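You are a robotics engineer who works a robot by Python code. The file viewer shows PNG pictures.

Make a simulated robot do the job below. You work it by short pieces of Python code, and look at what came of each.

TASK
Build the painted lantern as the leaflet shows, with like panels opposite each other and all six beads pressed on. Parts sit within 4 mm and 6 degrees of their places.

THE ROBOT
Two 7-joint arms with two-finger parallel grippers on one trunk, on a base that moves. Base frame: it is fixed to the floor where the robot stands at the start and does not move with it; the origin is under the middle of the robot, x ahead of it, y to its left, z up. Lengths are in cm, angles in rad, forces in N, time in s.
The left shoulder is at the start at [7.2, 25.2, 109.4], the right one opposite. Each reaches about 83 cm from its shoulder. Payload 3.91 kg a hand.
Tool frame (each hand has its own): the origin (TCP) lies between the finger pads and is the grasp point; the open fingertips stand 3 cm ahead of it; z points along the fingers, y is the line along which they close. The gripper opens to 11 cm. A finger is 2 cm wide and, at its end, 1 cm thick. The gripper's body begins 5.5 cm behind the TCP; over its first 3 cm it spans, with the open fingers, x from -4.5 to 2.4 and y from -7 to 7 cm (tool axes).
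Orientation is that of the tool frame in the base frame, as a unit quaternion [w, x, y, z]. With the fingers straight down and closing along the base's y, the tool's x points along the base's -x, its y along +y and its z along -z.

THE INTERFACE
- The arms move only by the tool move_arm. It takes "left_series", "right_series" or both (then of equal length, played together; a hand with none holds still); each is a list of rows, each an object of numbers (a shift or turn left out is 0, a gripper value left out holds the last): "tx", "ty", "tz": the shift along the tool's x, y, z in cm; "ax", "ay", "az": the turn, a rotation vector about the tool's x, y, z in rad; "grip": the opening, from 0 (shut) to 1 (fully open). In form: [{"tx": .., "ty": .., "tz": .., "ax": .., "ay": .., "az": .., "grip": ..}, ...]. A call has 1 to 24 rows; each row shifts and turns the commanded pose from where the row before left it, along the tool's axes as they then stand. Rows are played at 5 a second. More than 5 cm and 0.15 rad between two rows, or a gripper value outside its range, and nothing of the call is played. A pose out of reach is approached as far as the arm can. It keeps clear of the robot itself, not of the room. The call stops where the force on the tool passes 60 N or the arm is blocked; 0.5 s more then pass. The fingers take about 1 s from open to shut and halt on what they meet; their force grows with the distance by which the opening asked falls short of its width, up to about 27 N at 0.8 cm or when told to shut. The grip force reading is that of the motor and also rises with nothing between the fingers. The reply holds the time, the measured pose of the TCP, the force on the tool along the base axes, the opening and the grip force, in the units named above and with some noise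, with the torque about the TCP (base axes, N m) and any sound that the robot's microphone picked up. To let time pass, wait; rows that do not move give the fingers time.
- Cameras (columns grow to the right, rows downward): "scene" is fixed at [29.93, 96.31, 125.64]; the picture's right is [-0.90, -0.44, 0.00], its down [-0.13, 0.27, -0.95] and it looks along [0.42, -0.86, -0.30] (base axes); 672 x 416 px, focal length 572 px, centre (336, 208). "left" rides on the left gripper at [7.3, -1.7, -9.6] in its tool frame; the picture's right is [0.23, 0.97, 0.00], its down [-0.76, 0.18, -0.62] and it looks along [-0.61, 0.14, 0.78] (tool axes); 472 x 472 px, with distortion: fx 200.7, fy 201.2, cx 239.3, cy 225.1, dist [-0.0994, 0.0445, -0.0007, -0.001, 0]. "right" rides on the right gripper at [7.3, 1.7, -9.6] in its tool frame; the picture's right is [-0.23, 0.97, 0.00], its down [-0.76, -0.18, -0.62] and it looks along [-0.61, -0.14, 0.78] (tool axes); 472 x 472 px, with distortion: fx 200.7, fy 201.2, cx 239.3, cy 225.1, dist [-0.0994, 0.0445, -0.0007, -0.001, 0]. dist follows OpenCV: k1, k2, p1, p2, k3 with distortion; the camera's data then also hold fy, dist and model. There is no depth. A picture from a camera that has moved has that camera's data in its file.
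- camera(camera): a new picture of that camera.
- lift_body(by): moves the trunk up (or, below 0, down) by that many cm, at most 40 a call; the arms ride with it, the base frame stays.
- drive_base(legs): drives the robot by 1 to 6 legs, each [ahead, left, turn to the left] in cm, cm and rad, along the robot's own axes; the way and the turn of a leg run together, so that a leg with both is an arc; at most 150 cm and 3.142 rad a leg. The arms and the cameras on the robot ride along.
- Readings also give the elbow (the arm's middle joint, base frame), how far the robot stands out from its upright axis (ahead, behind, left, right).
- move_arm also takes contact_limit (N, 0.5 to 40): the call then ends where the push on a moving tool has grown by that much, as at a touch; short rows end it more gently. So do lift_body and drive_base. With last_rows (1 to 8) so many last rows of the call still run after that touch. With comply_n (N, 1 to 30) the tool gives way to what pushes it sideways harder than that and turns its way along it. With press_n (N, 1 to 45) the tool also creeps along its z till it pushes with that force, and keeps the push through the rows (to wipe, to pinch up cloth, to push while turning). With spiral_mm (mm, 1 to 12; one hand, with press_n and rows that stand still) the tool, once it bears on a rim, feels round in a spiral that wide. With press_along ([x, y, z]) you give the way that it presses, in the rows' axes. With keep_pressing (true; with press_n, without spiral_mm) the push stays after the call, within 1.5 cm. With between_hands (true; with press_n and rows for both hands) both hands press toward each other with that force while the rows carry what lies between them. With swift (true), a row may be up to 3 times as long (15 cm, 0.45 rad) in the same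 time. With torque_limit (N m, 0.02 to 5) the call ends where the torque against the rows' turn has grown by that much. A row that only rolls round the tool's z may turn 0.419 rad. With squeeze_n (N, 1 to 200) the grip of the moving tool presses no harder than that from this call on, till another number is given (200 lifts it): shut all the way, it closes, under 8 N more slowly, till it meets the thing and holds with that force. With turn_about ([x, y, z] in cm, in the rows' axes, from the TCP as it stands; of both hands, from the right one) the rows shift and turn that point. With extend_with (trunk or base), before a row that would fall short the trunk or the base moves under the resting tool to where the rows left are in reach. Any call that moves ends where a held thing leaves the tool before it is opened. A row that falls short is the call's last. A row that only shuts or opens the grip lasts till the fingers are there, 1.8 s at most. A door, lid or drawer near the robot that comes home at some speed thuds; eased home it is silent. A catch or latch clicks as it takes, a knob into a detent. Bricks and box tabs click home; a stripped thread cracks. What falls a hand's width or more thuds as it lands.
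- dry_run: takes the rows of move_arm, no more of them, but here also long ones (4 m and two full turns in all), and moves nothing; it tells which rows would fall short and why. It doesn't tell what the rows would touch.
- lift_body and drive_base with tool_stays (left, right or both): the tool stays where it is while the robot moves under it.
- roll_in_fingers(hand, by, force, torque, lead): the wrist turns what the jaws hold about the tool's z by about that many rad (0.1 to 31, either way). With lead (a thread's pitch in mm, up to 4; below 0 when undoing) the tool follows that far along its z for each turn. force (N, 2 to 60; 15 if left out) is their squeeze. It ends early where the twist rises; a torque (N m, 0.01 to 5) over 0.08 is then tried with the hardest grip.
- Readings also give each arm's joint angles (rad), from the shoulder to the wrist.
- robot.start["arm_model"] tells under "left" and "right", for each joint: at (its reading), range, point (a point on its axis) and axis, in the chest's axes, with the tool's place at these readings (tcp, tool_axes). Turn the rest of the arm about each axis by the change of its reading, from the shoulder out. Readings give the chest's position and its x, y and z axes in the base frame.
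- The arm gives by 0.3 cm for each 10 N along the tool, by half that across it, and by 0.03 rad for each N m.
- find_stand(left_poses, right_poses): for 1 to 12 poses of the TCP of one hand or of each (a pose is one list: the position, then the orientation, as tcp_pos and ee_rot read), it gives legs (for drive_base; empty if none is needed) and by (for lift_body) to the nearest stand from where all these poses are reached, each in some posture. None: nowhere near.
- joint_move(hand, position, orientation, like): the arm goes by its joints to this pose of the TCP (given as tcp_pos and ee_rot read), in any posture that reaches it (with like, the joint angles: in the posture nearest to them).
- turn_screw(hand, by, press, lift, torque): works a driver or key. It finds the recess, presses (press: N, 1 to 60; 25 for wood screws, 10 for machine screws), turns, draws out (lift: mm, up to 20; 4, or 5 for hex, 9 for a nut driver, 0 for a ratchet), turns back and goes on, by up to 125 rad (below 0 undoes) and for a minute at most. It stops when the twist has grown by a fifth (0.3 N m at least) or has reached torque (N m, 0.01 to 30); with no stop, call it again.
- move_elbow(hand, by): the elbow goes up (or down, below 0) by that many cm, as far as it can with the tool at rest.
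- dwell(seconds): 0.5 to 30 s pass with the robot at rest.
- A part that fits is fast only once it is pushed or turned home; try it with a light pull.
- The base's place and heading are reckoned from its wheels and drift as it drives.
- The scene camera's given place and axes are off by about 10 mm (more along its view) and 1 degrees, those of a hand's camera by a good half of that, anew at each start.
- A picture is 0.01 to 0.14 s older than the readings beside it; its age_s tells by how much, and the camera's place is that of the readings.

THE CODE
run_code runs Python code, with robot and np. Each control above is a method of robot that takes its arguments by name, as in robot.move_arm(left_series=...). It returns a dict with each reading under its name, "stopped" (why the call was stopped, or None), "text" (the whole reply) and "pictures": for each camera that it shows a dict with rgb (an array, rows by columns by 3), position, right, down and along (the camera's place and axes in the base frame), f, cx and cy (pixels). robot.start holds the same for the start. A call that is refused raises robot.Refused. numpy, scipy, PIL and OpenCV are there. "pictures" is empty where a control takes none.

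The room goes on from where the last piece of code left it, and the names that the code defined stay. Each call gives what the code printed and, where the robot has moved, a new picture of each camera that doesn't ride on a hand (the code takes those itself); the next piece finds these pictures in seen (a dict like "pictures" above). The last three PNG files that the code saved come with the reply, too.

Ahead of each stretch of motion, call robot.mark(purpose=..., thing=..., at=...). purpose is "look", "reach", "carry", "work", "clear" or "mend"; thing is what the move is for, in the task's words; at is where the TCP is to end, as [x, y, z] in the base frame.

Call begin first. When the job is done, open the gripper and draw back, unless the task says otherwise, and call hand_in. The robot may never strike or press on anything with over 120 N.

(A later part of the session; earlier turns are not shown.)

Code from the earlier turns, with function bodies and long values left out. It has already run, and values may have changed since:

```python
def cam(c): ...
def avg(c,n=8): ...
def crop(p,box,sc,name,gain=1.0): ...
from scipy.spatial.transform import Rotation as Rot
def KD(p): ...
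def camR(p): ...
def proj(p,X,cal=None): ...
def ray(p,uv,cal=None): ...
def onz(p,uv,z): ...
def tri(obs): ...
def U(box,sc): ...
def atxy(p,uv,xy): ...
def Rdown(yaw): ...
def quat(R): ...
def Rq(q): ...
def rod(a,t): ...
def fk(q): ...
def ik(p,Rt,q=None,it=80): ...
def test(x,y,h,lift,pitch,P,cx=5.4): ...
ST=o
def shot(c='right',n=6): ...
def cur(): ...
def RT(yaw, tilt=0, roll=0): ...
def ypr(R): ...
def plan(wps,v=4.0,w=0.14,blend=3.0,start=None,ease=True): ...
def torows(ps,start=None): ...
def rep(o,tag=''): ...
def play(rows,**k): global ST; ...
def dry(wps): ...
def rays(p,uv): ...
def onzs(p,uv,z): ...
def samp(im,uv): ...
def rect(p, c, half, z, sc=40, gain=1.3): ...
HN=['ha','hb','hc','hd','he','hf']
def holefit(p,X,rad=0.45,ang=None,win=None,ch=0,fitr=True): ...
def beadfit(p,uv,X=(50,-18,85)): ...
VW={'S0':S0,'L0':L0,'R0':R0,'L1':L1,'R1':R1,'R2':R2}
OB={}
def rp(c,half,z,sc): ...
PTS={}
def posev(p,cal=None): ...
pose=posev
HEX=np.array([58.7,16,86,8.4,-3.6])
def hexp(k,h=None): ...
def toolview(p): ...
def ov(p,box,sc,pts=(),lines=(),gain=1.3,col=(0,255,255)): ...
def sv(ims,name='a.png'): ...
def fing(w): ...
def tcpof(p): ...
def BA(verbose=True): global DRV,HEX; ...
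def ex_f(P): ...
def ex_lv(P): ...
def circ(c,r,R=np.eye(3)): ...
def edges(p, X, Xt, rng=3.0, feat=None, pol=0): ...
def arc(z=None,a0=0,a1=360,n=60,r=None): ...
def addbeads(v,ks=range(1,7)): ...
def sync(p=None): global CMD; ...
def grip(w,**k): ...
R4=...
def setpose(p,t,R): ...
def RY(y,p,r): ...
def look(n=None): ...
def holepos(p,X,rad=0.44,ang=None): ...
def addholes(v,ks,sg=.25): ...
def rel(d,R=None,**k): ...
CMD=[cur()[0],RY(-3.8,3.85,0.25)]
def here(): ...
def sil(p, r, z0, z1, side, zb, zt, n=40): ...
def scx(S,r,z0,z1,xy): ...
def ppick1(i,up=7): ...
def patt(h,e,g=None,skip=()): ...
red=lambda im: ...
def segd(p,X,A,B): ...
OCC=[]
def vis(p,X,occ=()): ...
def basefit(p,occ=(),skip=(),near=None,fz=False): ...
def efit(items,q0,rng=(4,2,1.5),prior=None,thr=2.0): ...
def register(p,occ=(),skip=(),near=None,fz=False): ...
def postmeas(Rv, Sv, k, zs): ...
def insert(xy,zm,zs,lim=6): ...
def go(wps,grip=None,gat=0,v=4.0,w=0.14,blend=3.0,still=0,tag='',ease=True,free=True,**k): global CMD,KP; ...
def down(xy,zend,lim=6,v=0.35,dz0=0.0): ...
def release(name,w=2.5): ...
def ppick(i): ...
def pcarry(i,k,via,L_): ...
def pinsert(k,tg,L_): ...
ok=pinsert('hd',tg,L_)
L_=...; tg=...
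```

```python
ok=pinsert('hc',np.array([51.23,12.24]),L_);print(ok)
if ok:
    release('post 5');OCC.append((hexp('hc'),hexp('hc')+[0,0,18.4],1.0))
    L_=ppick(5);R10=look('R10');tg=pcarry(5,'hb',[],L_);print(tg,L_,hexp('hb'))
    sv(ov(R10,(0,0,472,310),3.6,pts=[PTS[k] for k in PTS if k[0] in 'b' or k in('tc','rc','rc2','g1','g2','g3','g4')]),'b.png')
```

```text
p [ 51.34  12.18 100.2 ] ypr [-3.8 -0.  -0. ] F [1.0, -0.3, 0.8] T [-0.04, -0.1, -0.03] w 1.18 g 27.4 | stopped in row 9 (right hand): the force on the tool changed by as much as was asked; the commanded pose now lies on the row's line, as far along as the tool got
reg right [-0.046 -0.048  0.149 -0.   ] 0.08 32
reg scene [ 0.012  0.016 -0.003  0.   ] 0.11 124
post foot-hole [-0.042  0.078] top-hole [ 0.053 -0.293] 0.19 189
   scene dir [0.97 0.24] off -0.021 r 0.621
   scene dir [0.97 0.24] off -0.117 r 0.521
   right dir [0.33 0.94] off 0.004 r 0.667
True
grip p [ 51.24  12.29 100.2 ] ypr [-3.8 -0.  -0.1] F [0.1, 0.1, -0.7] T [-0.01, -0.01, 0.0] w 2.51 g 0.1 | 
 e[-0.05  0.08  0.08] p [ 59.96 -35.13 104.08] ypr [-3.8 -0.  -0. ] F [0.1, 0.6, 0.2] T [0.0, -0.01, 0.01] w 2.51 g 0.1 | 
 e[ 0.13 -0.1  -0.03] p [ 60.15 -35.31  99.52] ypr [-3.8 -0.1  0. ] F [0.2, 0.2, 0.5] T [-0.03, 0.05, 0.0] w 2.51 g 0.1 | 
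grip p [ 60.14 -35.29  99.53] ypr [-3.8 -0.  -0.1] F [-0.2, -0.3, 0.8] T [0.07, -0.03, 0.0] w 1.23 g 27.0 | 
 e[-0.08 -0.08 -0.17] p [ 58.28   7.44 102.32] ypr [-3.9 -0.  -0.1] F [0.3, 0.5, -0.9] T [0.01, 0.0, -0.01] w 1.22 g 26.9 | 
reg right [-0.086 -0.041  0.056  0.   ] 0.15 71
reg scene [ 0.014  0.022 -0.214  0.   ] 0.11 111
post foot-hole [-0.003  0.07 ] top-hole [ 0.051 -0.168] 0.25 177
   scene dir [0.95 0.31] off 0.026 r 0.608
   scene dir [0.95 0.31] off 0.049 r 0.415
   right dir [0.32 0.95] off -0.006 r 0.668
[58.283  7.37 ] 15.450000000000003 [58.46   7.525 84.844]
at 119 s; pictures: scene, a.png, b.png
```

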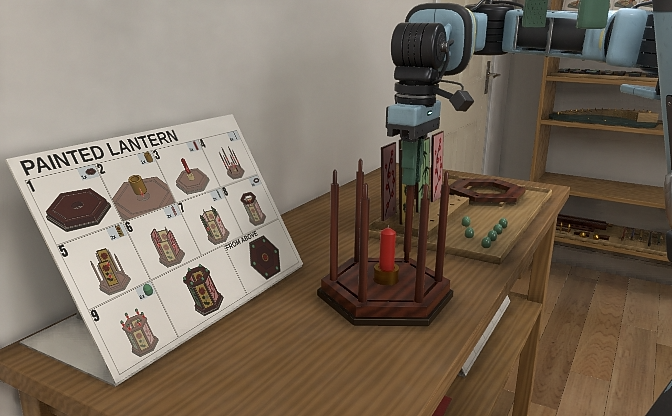

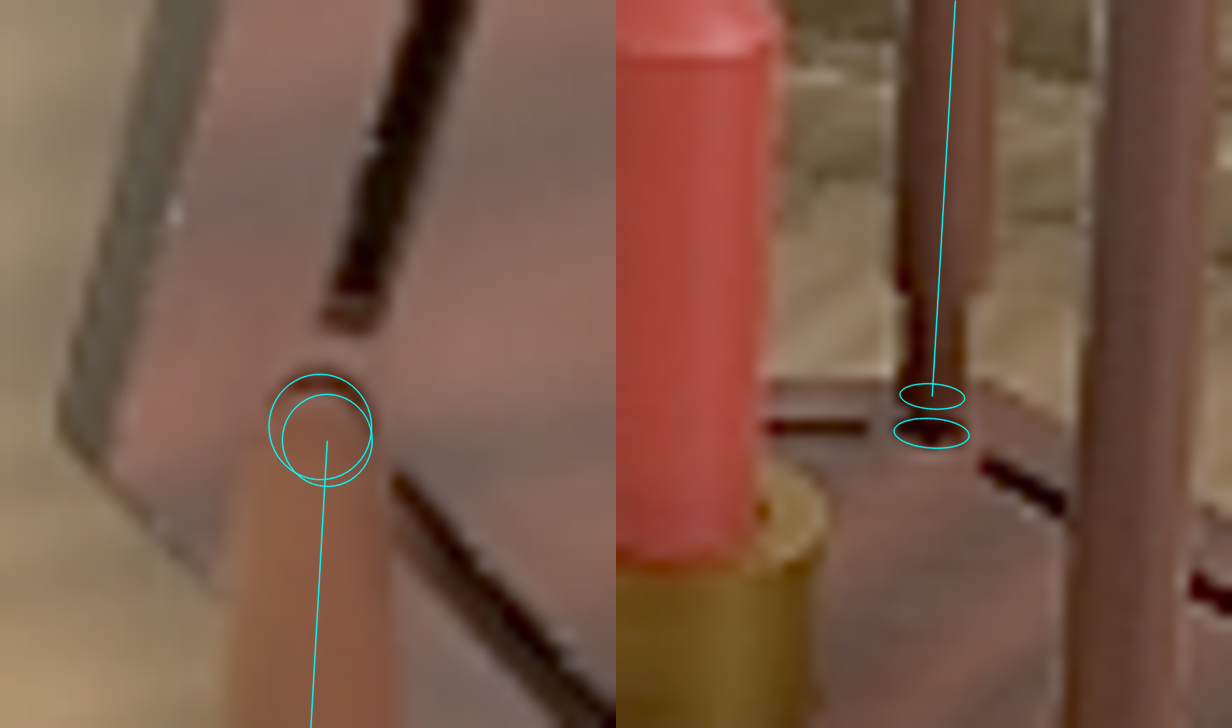

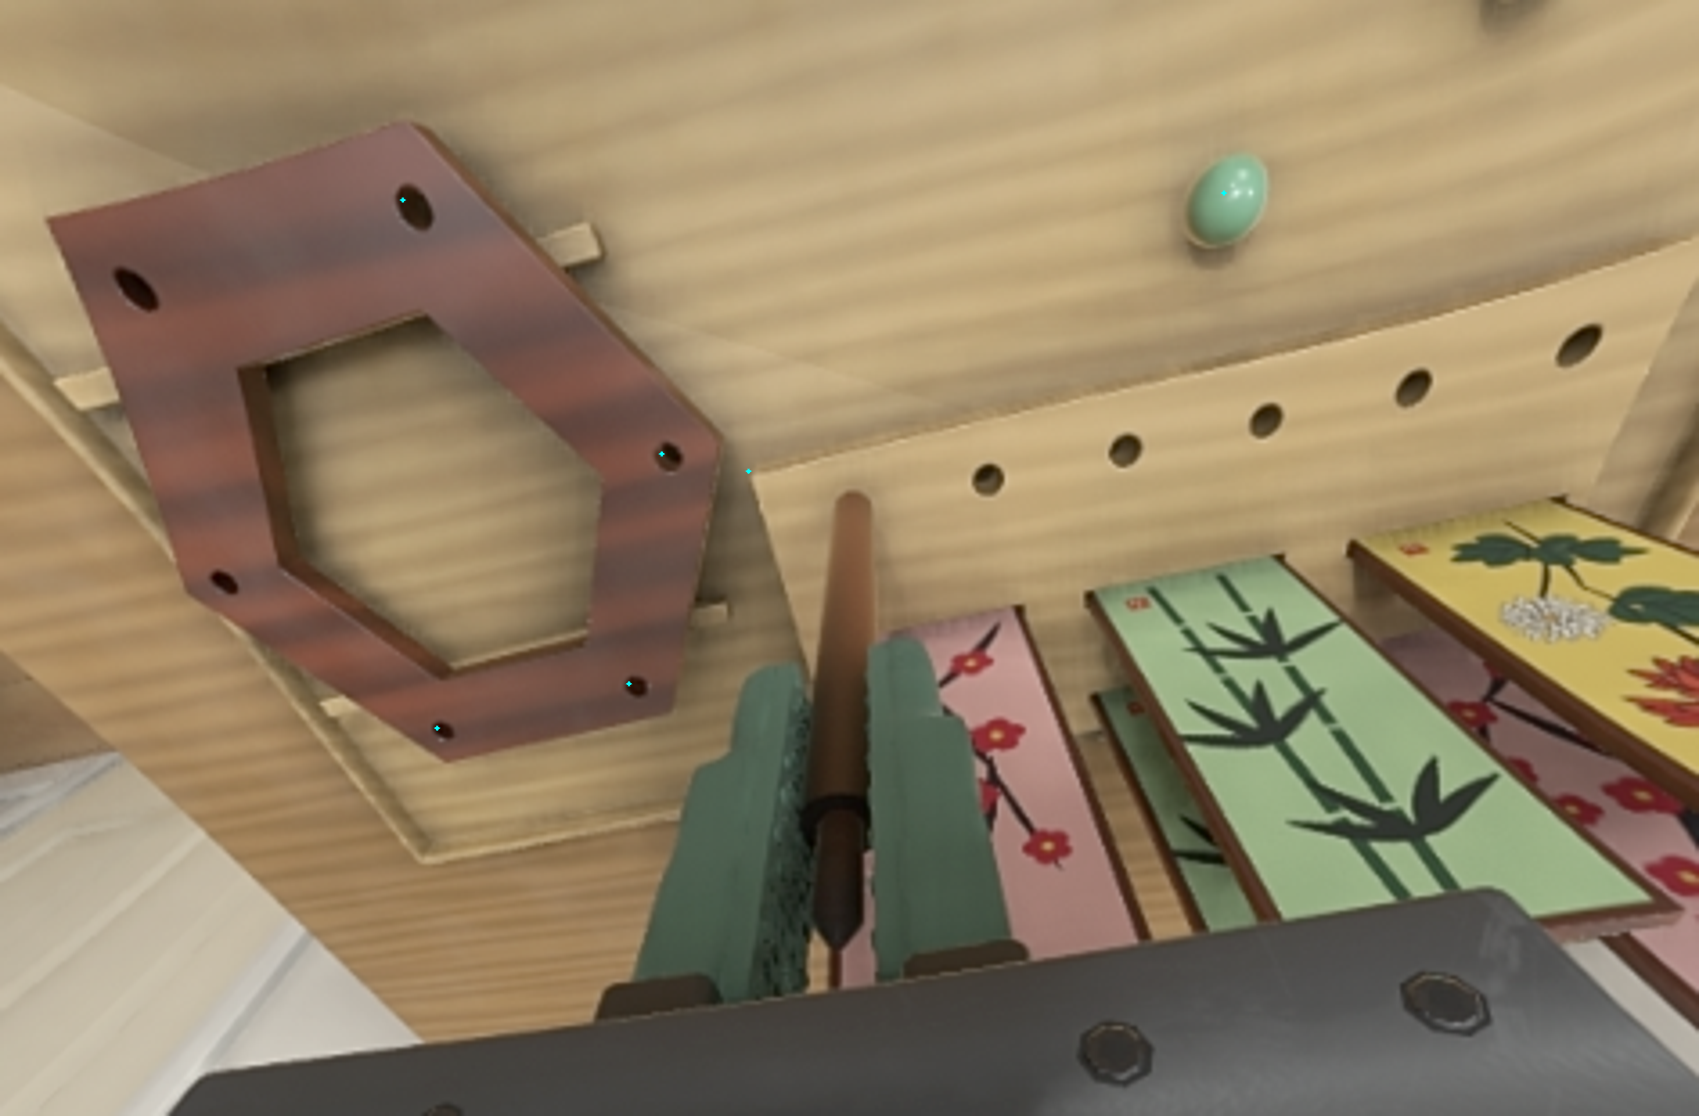

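```python
ok=pinsert('hb',tg,L_);print(ok)
if ok:
    release('post 6');OCC.append((hexp('hb'),hexp('hb')+[0,0,18.4],1.0))
    robot.mark(purpose='reach',thing='yellow panel 1',at=[67.0,-15.7,99.5]);p=CMD[0]
    o=go([([p[0],p[1],108.5],None),([66.9,-15.7,108.5],RY(-94,0,0)),([66.9,-15.7,105],None)],blend=2)
    print(o['right_joint angles'],o['right_elbow'],o['chest position'])
    R11=look('R11')
    sv(ov(R11,(0,0,472,310),3.6,pts=[PTS[k] for k in PTS if k not in ['FP','cup','wick','t6']]))
```

```text
p [ 58.47   7.49 100.31] ypr [-3.8 -0.2  0.1] F [-0.7, 0.1, 0.0] T [-0.03, 0.12, -0.01] w 1.22 g 27.1 | stopped in row 9 (right hand): the force on the tool changed by as much as was asked; the commanded pose now lies on the row's line, as far along as the tool got
reg right [ 0.012 -0.087  0.1    0.   ] 0.14 70
reg scene [ 0.013  0.025 -0.111  0.   ] 0.11 111
post foot-hole [-0.001  0.063] top-hole [ 0.121 -0.031] 0.18 183
   scene dir [0.95 0.3 ] off 0.033 r 0.615
   scene dir [0.95 0.3 ] off 0.167 r 0.352
   right dir [0.34 0.94] off -0.002 r 0.662
True
grip p [ 58.47   7.3  100.24] ypr [-3.9  0.1 -0.1] F [-0.4, 1.0, 0.7] T [0.03, 0.0, -0.01] w 2.52 g 0.0 | 
 e[ 0.18  0.11 -0.23] p [ 67.08 -15.59 104.77] ypr [-93.7  -0.1   0.2] F [-0.7, -1.3, -0.1] T [-0.01, -0.01, 0.0] w 2.52 g 0.0 | 
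[1.998, 1.381, -1.702, 1.792, -1.536, 1.583, -0.607] [45.61, -38.2, 123.37] [8.85, 7.56, 122.86]
at 126 s; pictures: scene, a.png
```

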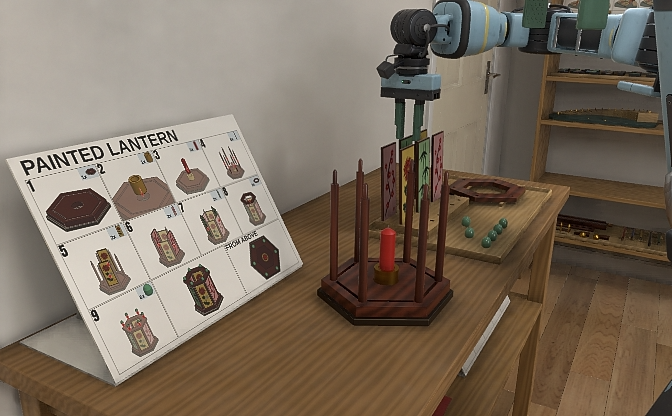

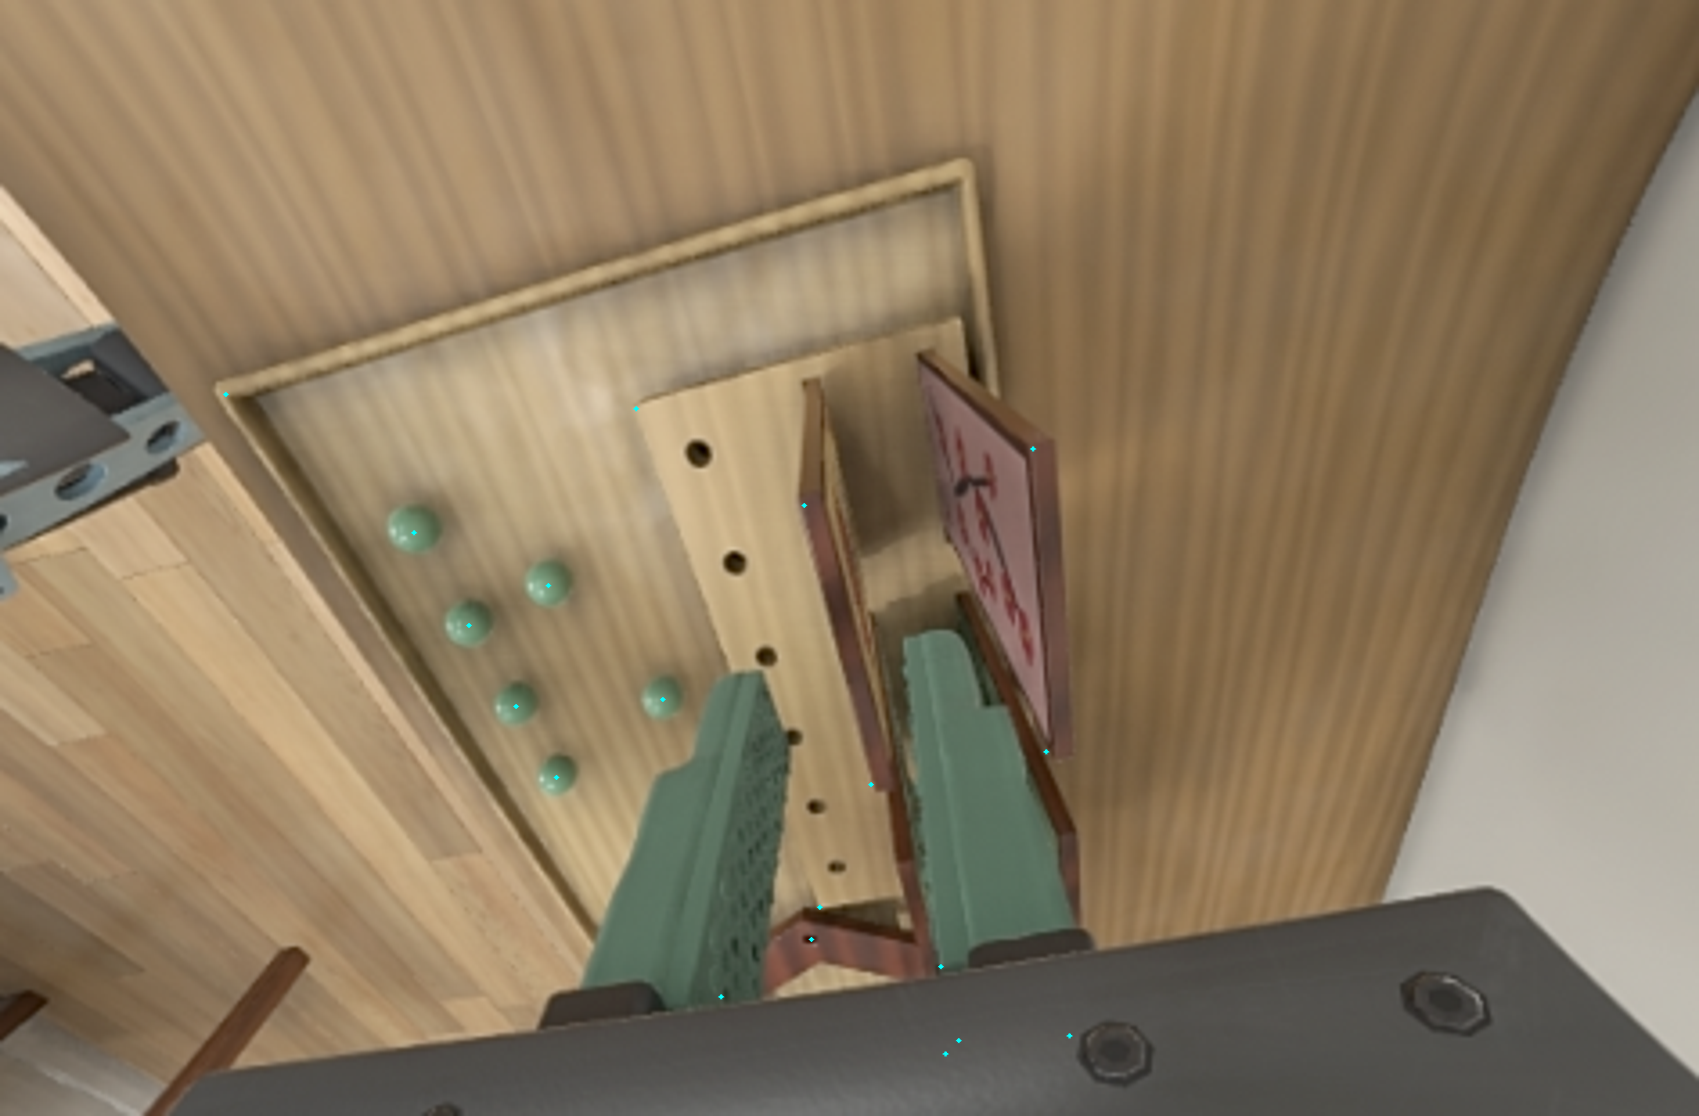

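```python
u=U((0,0),3.6)
addbeads('R11');addbeads('R10',[6]);addholes('R9',['ha','he']);addholes('R8',['ha','hb'])
def addh(v,k,px,z,rad=.45):
    o=holepos(VW[v],onz(VW[v],u(*px),z),rad)
    if o is not None: OB[v,k]=(o[0],.25);print(v,k,o[1])
for i,px in enumerate([(698,453),(735,562),(766,657),None,(816,806),(837,867)]):
    if px: addh('R11','k%d'%i,px,84.1)
for i,px in enumerate([(1579,345),(1413,387),(1265,420),(1125,450),(988,479)]): addh('R10','k%d'%i,px,84.1)
for k,px in dict(g1=(414,207),g2=(668,457),g3=(636,686),g4=(443,731),g5=(225,583),g6=(137,290)).items(): addh('R10',k,px,84.35,.42)
for k,px in dict(tc=(223,389),rc=(637,403),g2=(810,940),yf2=(799,501),yf1=(873,793),pb2=(1031,443),pb1=(1050,758)).items(): OB['R11',k]=(u(*px),.6)
OB['R10','rc2']=(u(753,476),.5);OB['R8','rc']=(u(904,415),.5);OB['R8','g2']=(u(199,571),.4);OB['R8','pk1']=(u(138,998),.5);OB['R8','pk2']=(u(333,976),.5)
vc=BA();print({k:(v*[1,1,1,57,57,57]).round(2) for k,v in vc.items()})
sv(ov(R11,(200,90,310,250),7.5))
```

```text
R9 ha [ 0.    -0.047] [0.449 0.453] 6.2
R9 he [-0.012  0.014] [0.449 0.462] 6.7
R8 ha [-0.048 -0.046] [0.449 0.391] 6.7
R8 hb [-0.026 -0.059] [0.463 0.414] 9.6
R11 k0 [ 61.528 -13.247   0.492   0.396]
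R11 k1 [ 61.217 -17.655   0.485   0.393]
R11 k2 [ 60.911 -22.062   0.477   0.427]
R11 k4 [ 60.232 -30.888   0.457   0.474]
R11 k5 [ 59.957 -35.307   0.478   0.427]
R10 k0 [ 61.724 -13.094   0.494   0.324]
R10 k1 [ 61.425 -17.507   0.498   0.331]
R10 k2 [ 61.119 -21.924   0.495   0.33 ]
R10 k3 [ 60.815 -26.327   0.504   0.25 ]
R10 k4 [ 60.503 -30.735   0.496   0.187]
R10 g1 [ 49.218 -43.937   0.436   0.259]
R10 g2 [ 56.836 -40.19    0.399   0.496]
R10 g3 [ 63.921 -44.983   0.426   0.423]
R10 g4 [ 63.302 -53.463   0.41    0.401]
R10 g5 [ 55.663 -57.176   0.425   0.542]
R10 g6 [ 48.625 -52.404   0.428   0.401]
rms 0.72 HEX [58.948 15.99  84.876  8.486 -3.726] [0.037 0.025 0.139 0.01  0.056] DRV [-0.081  0.077 -0.012]
right [0.254 0.081 0.881] [-0.305  0.449 -0.193] [0.02  0.086 0.113] [0.056 0.049 0.049]
scene [ 0.192  0.778  0.792 -0.015  0.007 -0.012] left [ 0.418 -0.154  0.221 -0.007  0.002  0.001]
b1 [ 48.51 -12.43  83.49]; b2 [ 48.26 -16.78  83.48]; b3 [ 47.98 -21.16  83.46]; b4 [ 47.67 -25.51  83.52]; b5 [ 52.83 -16.24  83.5 ]; b6 [ 55.15 -22.92  83.48]; cup [ 54.94 -13.77  86.41]; g1 [ 49.17 -44.02  84.39]; g2 [ 56.78 -40.24  84.38]; g3 [ 63.83 -45.    84.4 ]; g4 [ 63.27 -53.47  84.37]; g5 [ 55.62 -56.87  84.72]; g6 [ 48.62 -52.42  84.45]; k0 [ 61.53 -13.25  84.2 ]; k1 [ 61.25 -17.64  84.2 ]; k2 [ 60.96 -22.03  84.19]; k4 [ 60.36 -30.79  84.24]; pb1 [ 70.81 -19.18 100.05]; pb2 [ 71.4  -12.48 100.06]; pk1 [ 65.41 -37.09 100.07]; pk2 [ 66.1  -30.45 100.07]; rc [ 59.97 -11.    84.15]; rc2 [ 58.15 -37.98  84.15]; t6 [ 60.04 -35.09 102.51]; tc [44.74 -5.89 83.23]; wick [ 50.05 -10.49  91.68]; yb1 [ 69.7  -37.45 100.06]; yb2 [ 70.08 -30.6  100.07]; yf1 [ 66.64 -18.95 100.06]; yf2 [ 67.17 -12.29 100.06]; FP [0.99 0.06 2.97]; 
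[array([-0.1, -0.8,  0.4, -0.5,  0.5, -0.2,  0. ,  0.1,  0.1,  0.4, -0.2,  0.2, -0.4, -0.2, -0.3, -0.7, -0.2,  0.4, -0.2]), array([-0.1, -0.5,  0.6,  0.3, -0.1, -0. ,  0.1,  0.3, -0.2, -0.2, -0.2,  0.2,  0.2, -0. ,  0.1, -0.1])]
out R1 yf1 [-1.305 -0.121]
out R2 pb1 [-0.215  1.34 ]
out R6 b6 [-1.781 -1.497]
{'L0': array([-0.01, -0.01, -0.01, -0.03,  0.03,  0.01]), 'R0': array([ 0.01,  0.01, -0.02, -0.02,  0.03, -0.02]), 'L1': array([ 0.  ,  0.01,  0.  ,  0.05, -0.01, -0.01]), 'R1': array([ 0.  , -0.01,  0.  , -0.  , -0.02, -0.  ]), 'R2': array([ 0.  ,  0.01, -0.01,  0.05,  0.  , -0.08]), 'R3': array([ 0.05,  0.1 ,  0.01,  0.06, -0.02, -0.04]), 'R4': array([-0.11, -0.05,  0.08, -0.08,  0.03,  0.04]), 'G0': array([ 0.02, -0.04, -0.05, -0.01, -0.04,  0.08]), 'R5': array([ 0.02,  0.  , -0.07,  0.01, -0.  ,  0.03]), 'R6': array([ 0.  , -0.01, -0.  , -0.01,  0.  , -0.02]), 'R7': array([-0.  ,  0.04,  0.03,  0.05, -0.  ,  0.01]), 'R8': array([ 0.02,  0.  ,  0.07,  0.02, -0.04,  0.03]), 'R9': array([ 0.02, -0.  , -0.01,  0.  , -0.02, -0.  ]), 'R10': array([-0.05, -0.02,  0.02, -0.06,  0.07, -0.04]), 'R11': array([-0.01,  0.  , -0.02, -0.  ,  0.03,  0.03])}
at 126 s; pictures: a.png
```

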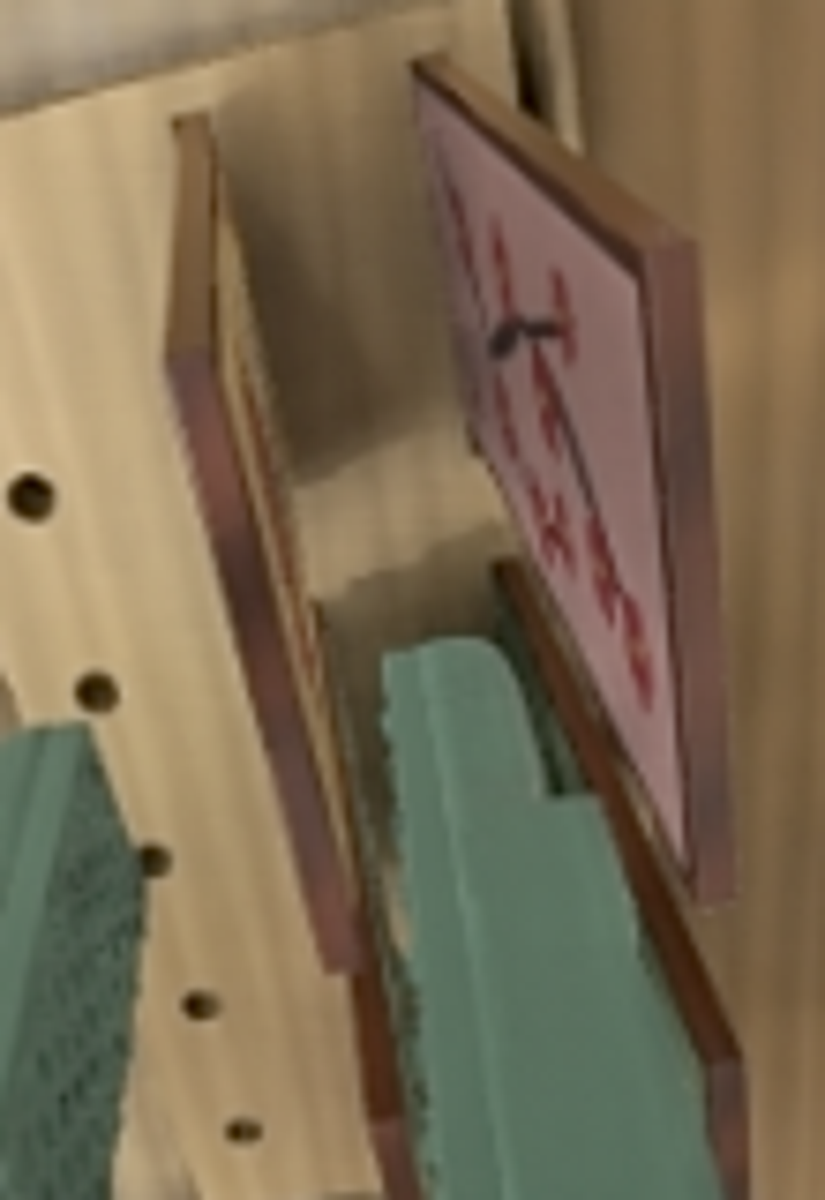

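```python
u=U((200,90),7.5)
for nm,cs in(('yf',[(166,352),(216,345),(363,968),(326,972)]),('pb',[(640,250),(697,238),(736,903),(694,908)])):
    X=np.array([onz(R11,u(*c),100.06) for c in cs]);d=(X[0]+X[1]-X[2]-X[3])/2
    print(nm,X.mean(0),'w',np.linalg.norm(d),'t',np.linalg.norm(X[0]-X[1]),np.linalg.norm(X[2]-X[3]),'ang',np.degrees(np.arctan2(-d[0],d[1])),'near top',(X[0]+X[1])/2)
print('near bottom',onz(R11,u(193,120),84.18),onz(R11,u(432,60),84.18),'green near top',onz(R11,u(386,1120),100.06),onz(R11,u(724,1061),100.06))
u=U((110,30),4)
for c in [(1003-800,138),(1021-800,181),(1442-800,4),(1447-800,57),(1512-800,85),(1541-800,53),(1710-800,421),(1733-800,402)]:
    X=onz(R4,u(*c),HEX[2])-HEX[:3]
    j=np.round((np.degrees(np.arctan2(X[1],X[0]))-HEX[4])/60);a=np.radians(60*j+HEX[4]);print(j,X[0]*np.cos(a)+X[1]*np.sin(a),-X[0]*np.sin(a)+X[1]*np.cos(a))
S11=shot('scene',10);L11=shot('left',10);setpose(L11,ST['left_tcp_pos'],Rq(ST['left_ee_rot']))
ls=[[hexp(k),hexp(k)+[0,0,18.4]] for k in HN]
sv([ov(S11,(310,140,470,330),6,lines=ls),ov(L11,(0,50,150,210),6,lines=ls)])
```

```text
yf [ 67.185 -15.636 100.06 ] w 6.915178597438166 t 0.4414123588833395 0.4232902659607959 ang -4.267390492536663 near top [ 67.442 -12.188 100.06 ]
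pb [ 71.342 -15.932 100.06 ] w 6.907037975893447 t 0.4814930081733255 0.4656542608249436 ang -3.900454445331728 near top [ 71.577 -12.486 100.06 ]
near bottom [ 66.496 -12.174  84.18 ] [ 70.706 -12.444  84.18 ] green near top [ 66.809 -21.457 100.06 ] [ 70.952 -21.686 100.06 ]
-3.0 7.6380517815107085 3.4845356126082887
-3.0 7.06116552029107 3.4623146433823933
3.0 7.605224803386248 -3.4820622749164403
3.0 7.0199920048996 -3.486706408191413
2.0 7.076757792380447 3.4005122291906917
2.0 7.606241215585317 3.410810965544702
2.0 7.1126601764545185 -3.462027387325459
2.0 7.617438441205002 -3.4269511934129433
at 126 s; pictures: a.png
```

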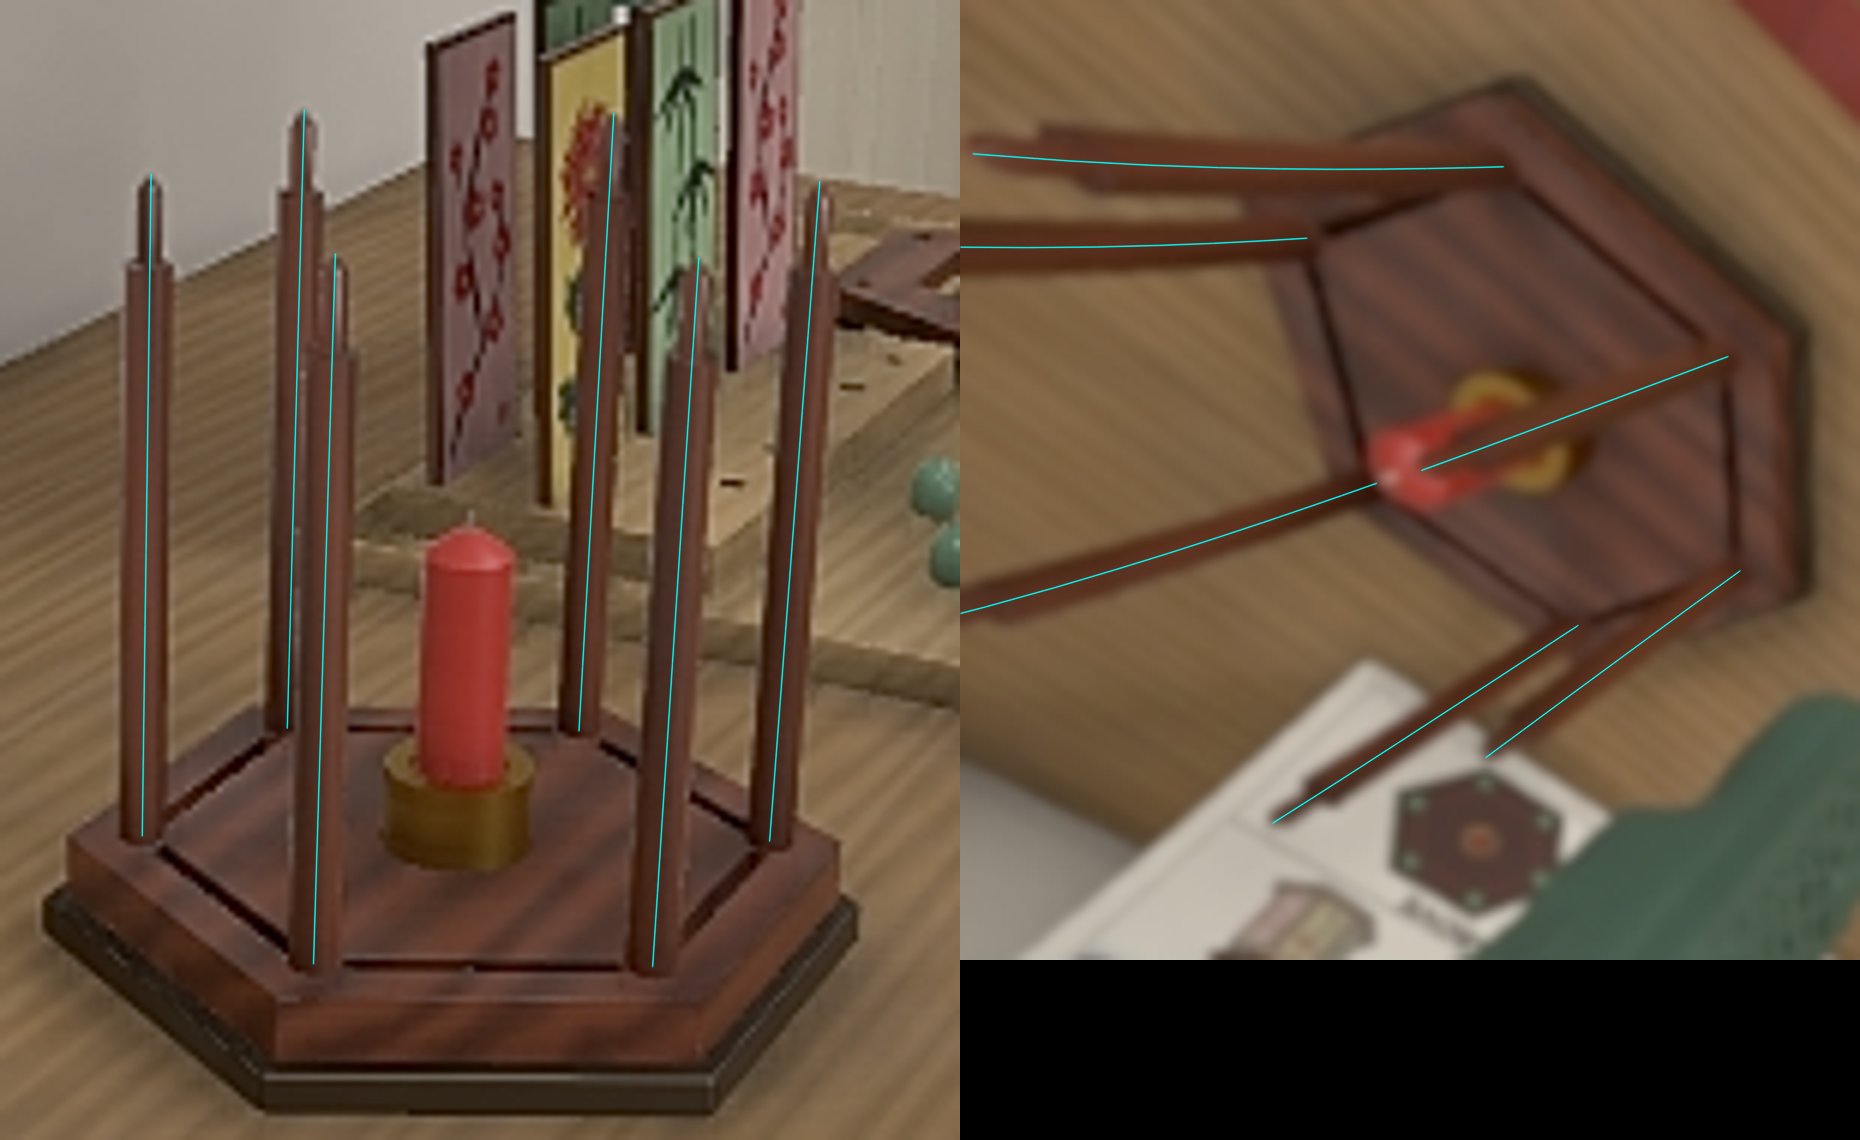

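```python
nR=np.array([np.cos(np.radians(-3.9)),np.sin(np.radians(-3.9))]);tR=np.array([-nR[1],nR[0]])
def slot(row,col): return np.array([66.27,-15.6])+nR*4.22*row-tR*9.27*col
def side(j):
    a=np.radians(60*j+HEX[4]);n=np.array([np.cos(a),np.sin(a),0]);return HEX[:3]+n*7.355,n
def qpick(xy):
    go([([*(xy+nR*.7),99.5],RY(-93.9,0,0))],v=2.5)
    ps=plan([([*xy,99.5],None)],v=.4,ease=False);o=play(torows(ps)+[{'grip':0.}]);CMD[0]=ps[-1][0];rep(o,'grip')
    assert 0.2<o['right_gripper_width']<0.7
    t,R=cur();return R.T@(np.r_[xy,82.55]-t)
INH=qpick(slot(0,0));print(INH);G3=look()
c,n=side(0);robot.mark(purpose='carry',thing='yellow panel 1',at=[c[0],c[1],100.05])
o=rel([0,0,2.4],v=1.0,contact_limit=12)
if not o['stopped']:
    p=CMD[0];go([([p[0],p[1],108],None),([66.3,2,122],None),([c[0],c[1],122],RY(HEX[4]-90,0,0)),([c[0],c[1],120.6],None)],blend=2)
    Rv=look();Sv=shot('scene',8)
    sv([ov(G3,(160,60,320,290),4),ov(Rv,(100,30,350,290),4)]);sv(ov(Sv,(290,0,470,330),4),'b.png')
```

```text
e[ 0.1   0.03 -0.04] p [ 67.07 -15.62  99.46] ypr [-94.1  -0.2   0.2] F [-0.2, -0.5, -0.2] T [-0.01, -0.02, 0.0] w 2.52 g 0.2 | 
grip p [ 66.32 -15.53  99.67] ypr [-93.6  -0.1   0.1] F [-0.6, 0.4, 0.5] T [-0.01, 0.03, -0.02] w 0.42 g 27.1 | 
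[-0.096 -0.021 17.12 ]
 e[ 0.05 -0.14  0.05] p [ 66.32 -15.74 101.95] ypr [-93.6  -0.1   0.1] F [0.5, 0.2, 0.0] T [0.01, -0.03, -0.02] w 0.41 g 26.9 | 
 e[ 0.06 -0.05  0.17] p [ 66.35  15.46 120.77] ypr [-93.6   0.    0.2] F [-0.6, 0.0, -0.7] T [0.01, 0.01, -0.01] w 0.41 g 26.7 |
at 132 s; pictures: scene, a.png, b.png
```

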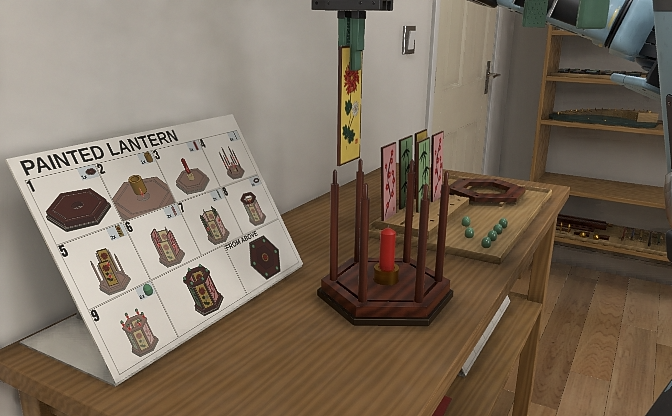

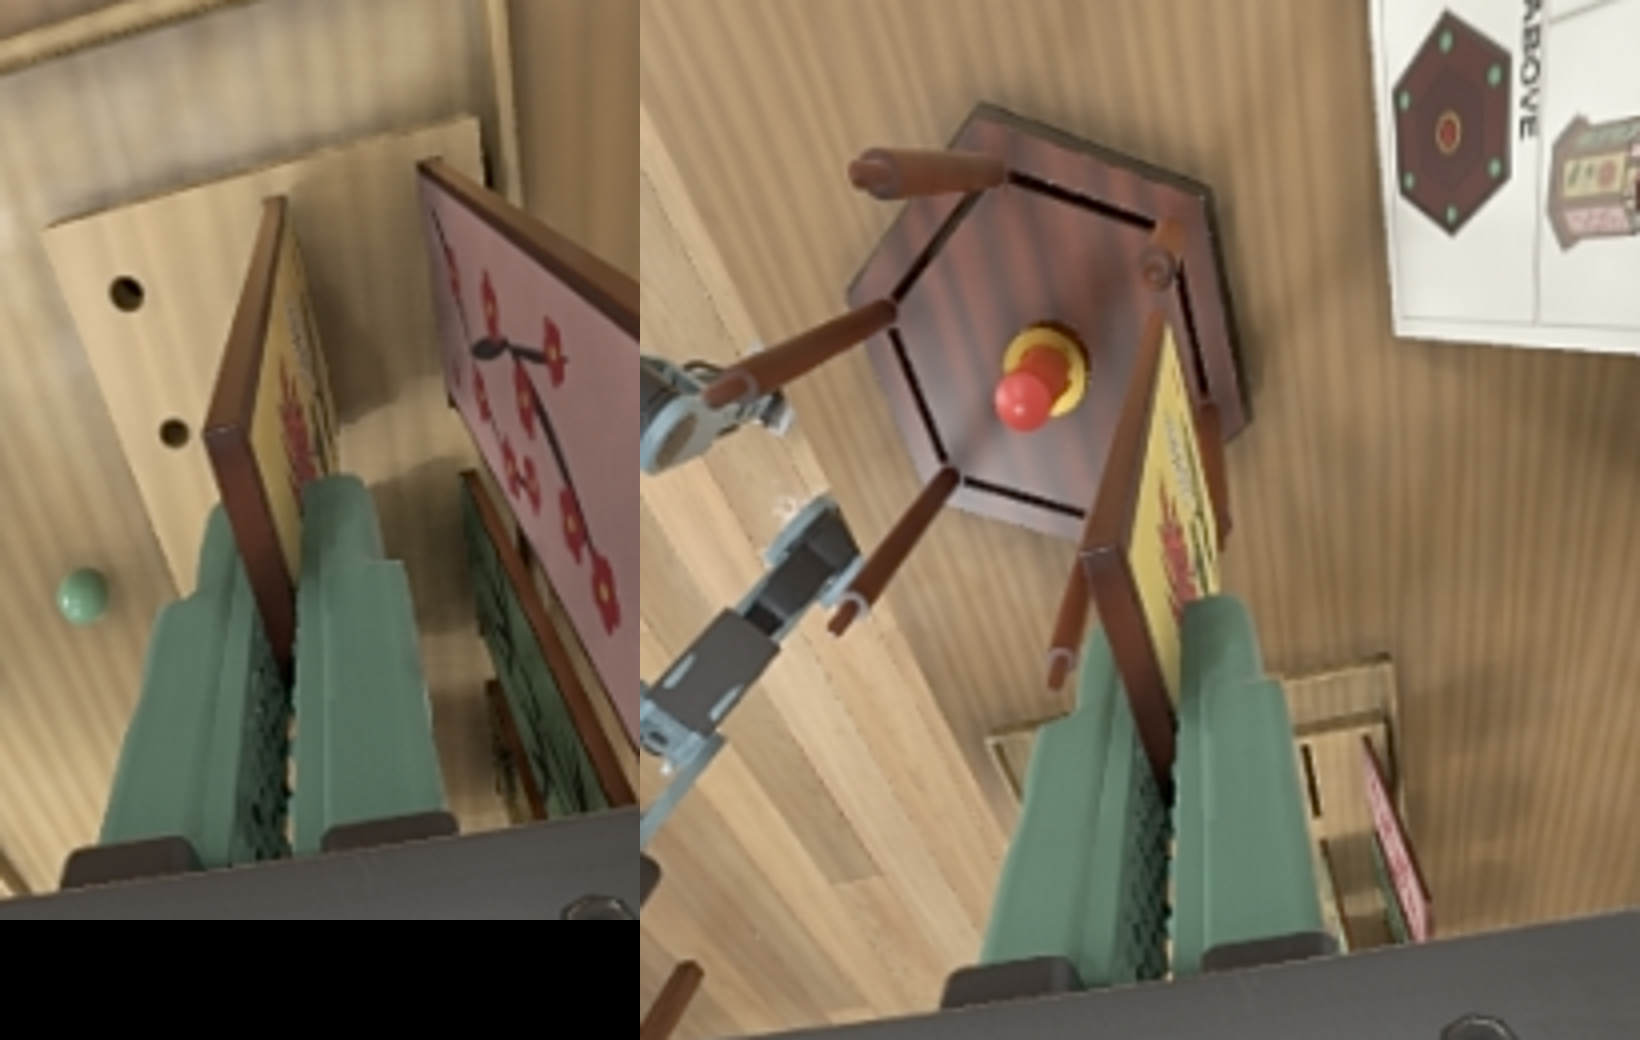

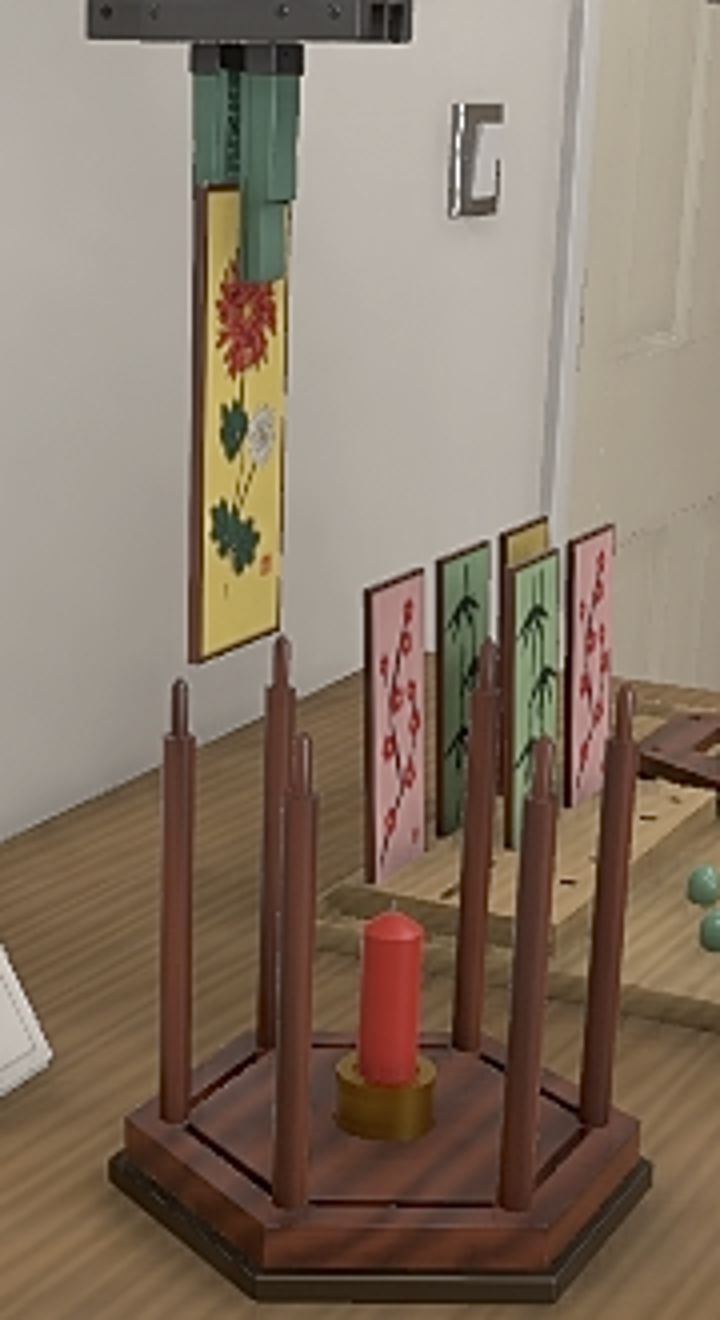

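```python
OCC[:]=[(hexp(k),hexp(k)+[0,0,18.4],0.95) for k in HN]
def pbox(cb,R,w=6.85,t=.46,h=17.5):
    P=lambda a,b,c_:cb+R@[a*w/2,b*t/2,-c_*h]
    return [[P(1,1,0),P(1,-1,0),P(-1,-1,0),P(-1,1,0),P(1,1,0),P(1,1,1),P(1,-1,1),P(-1,-1,1),P(-1,1,1),P(1,1,1)],[P(1,-1,0),P(1,-1,1)],[P(-1,-1,0),P(-1,-1,1)]]
def pocc(cb,R): return [(cb+R@[a,0,0],cb+R@[a,0,-17.5],.7) for a in np.linspace(-3.3,3.3,9)]
t,R=cur();cb=t+R@INH
register(Rv,pocc(cb,R));register(Sv)
us=U((290,0),4);ur=U((100,30),4)
c,n=side(0)
X=tri([(Sv,us(194,662)),(Rv,ur(1164-640,311))]);print('near bottom',X, 'pred',cb+R@[3.43,0,0]+Rv['corr'][:3])
X=tri([(Sv,us(199,185)),(Rv,ur(1104-640,549))]);print('near top',X,'pred',cb+R@[3.43,0,-17.5]+Rv['corr'][:3])
print('hf pin',onz(Rv,ur(1158-640,273),100.88),hexp('hf'),c)
Rq_=dict(Rv);Rq_.pop('corr')
sv([ov(Rq_,(195,70,265,190),9,lines=pbox(cb,R)),ov(Sv,(320,40,380,190),8,lines=pbox(cb,R))])
```

```text
reg right [ 0.    -0.05  -0.019  0.   ] 0.08 121
reg scene [ 0.014  0.014 -0.123  0.   ] 0.08 115
near bottom (array([ 66.548,  18.857, 103.609]), [array([-0.8,  0.1]), array([-0.8,  0.8])]) pred [ 66.486  18.843 103.65 ]
near top (array([ 66.539,  18.914, 121.178]), [array([-0.4,  0.2]), array([-0.9,  1. ])]) pred [ 66.535  18.841 121.15 ]
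hf pin [ 66.604  19.665 100.88 ] [66.557 19.746 84.876] [66.287 15.512 84.876]
at 132 s; pictures: a.png
```

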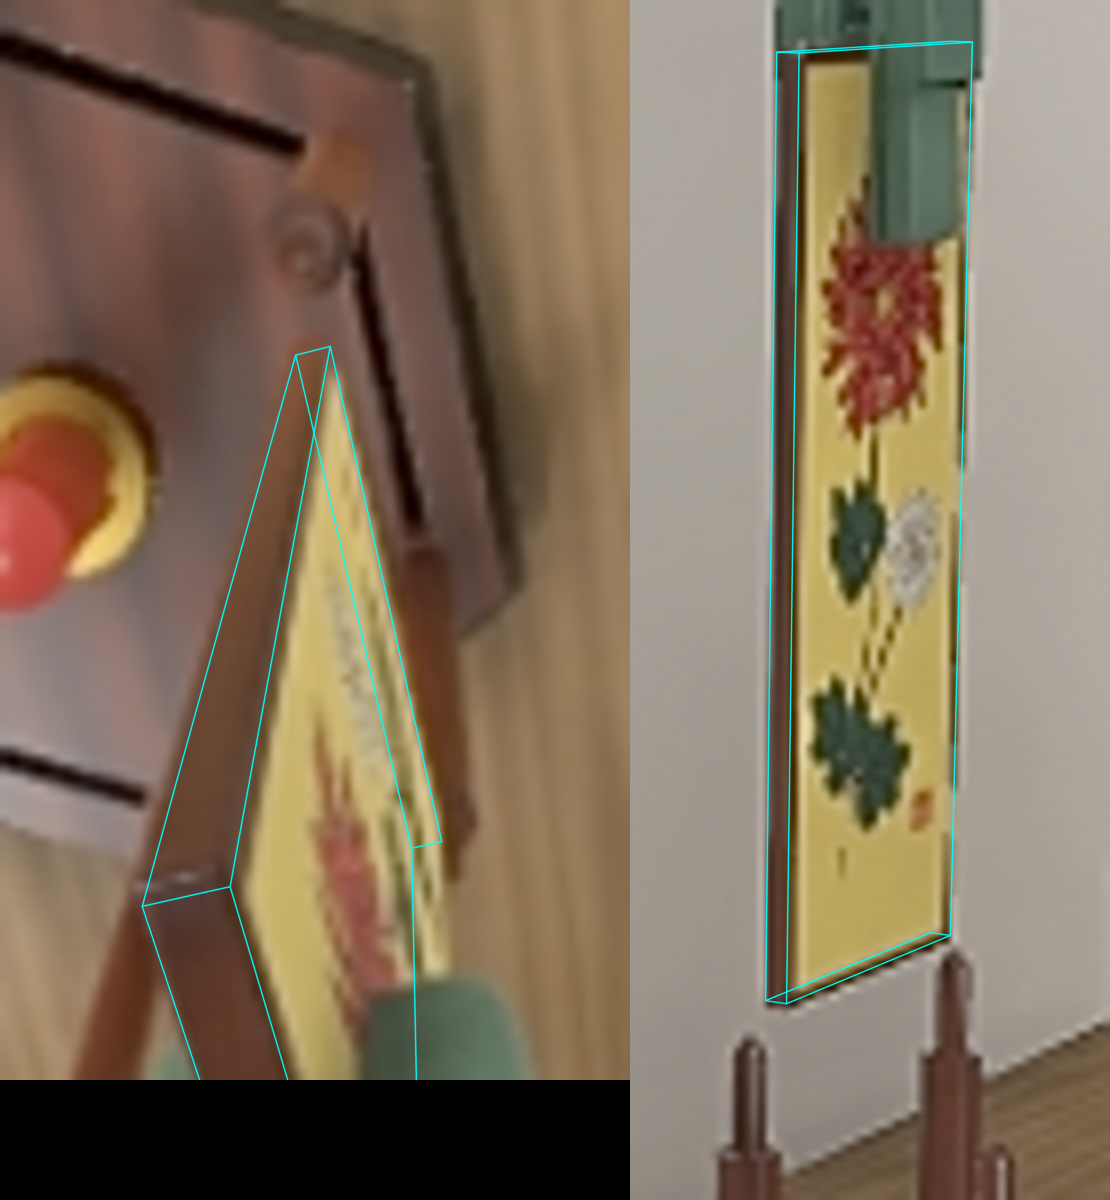

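```python
def qmeas(j,show=True):
    global Rv,Sv
    Rv=look();Sv=shot('scene',6);t,R=cur();cb=t+R@INH;c,n=side(j)
    register(Rv,pocc(cb,R),near=c);C0=pose({k:v for k,v in Rv.items() if k!='corr'})[0]
    Rz=Rot.from_rotvec(Rv['corr'][3:]).as_matrix();cb2=pose(Rv)[0]+Rz@(cb-C0)
    d=cb2-c;print('bottom-slot: across %.3f along %.3f up %.2f'%(d@n,d@[-n[1],n[0],0],d[2]),'yaw',(ypr(Rz@R)[0]-HEX[4]-60*j)%180-90)
    Rs=RY(HEX[4]+60*j-90,0,0);ln=pbox(cb2,Rz@R)
    if show:
        q=proj(Sv,c)[0].astype(int)
        sv([ov(Rv,(200,85,265,185),9,lines=ln,gain=1.6),ov(Rv,(200,85,265,185),9,lines=[pbox(c,Rs,6.96,.56)[0][:5]],gain=1.6),ov(Sv,(q[0]-40,q[1]-50,q[0]+40,q[1]+30),8,lines=pbox(cb2,Rz@R),gain=1.6)])
    return t[:2]-d[:2]
def qlower(tg):
    z=down(tg,100.0+INH[2],3,v=0.5)
    if ST['stopped']: return False
    go([([*tg,HEX[2]+0.6+INH[2]],None)],v=2.5);return True
tg=np.array([66.35,15.53])
if qlower(tg): tg2=qmeas(0);print(tg2)
```

```text
p [ 66.37  15.47 117.04] ypr [-93.6   0.1   0.2] F [-0.4, -1.0, 0.7] T [0.02, -0.02, -0.04] w 0.41 g 26.8 | 
 e[-0.09  0.06  0.08] p [ 66.26  15.59 102.68] ypr [-93.7  -0.1   0.1] F [-0.2, -0.3, -0.1] T [-0.01, 0.0, -0.02] w 0.41 g 26.9 | 
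reg right [ 0.014  0.156 -0.084  0.   ] 0.08 30
bottom-slot: across -0.082 along -0.143 up 0.68 yaw 0.08367931028884357
[66.351 15.727]
at 136 s; pictures: scene, a.png
```

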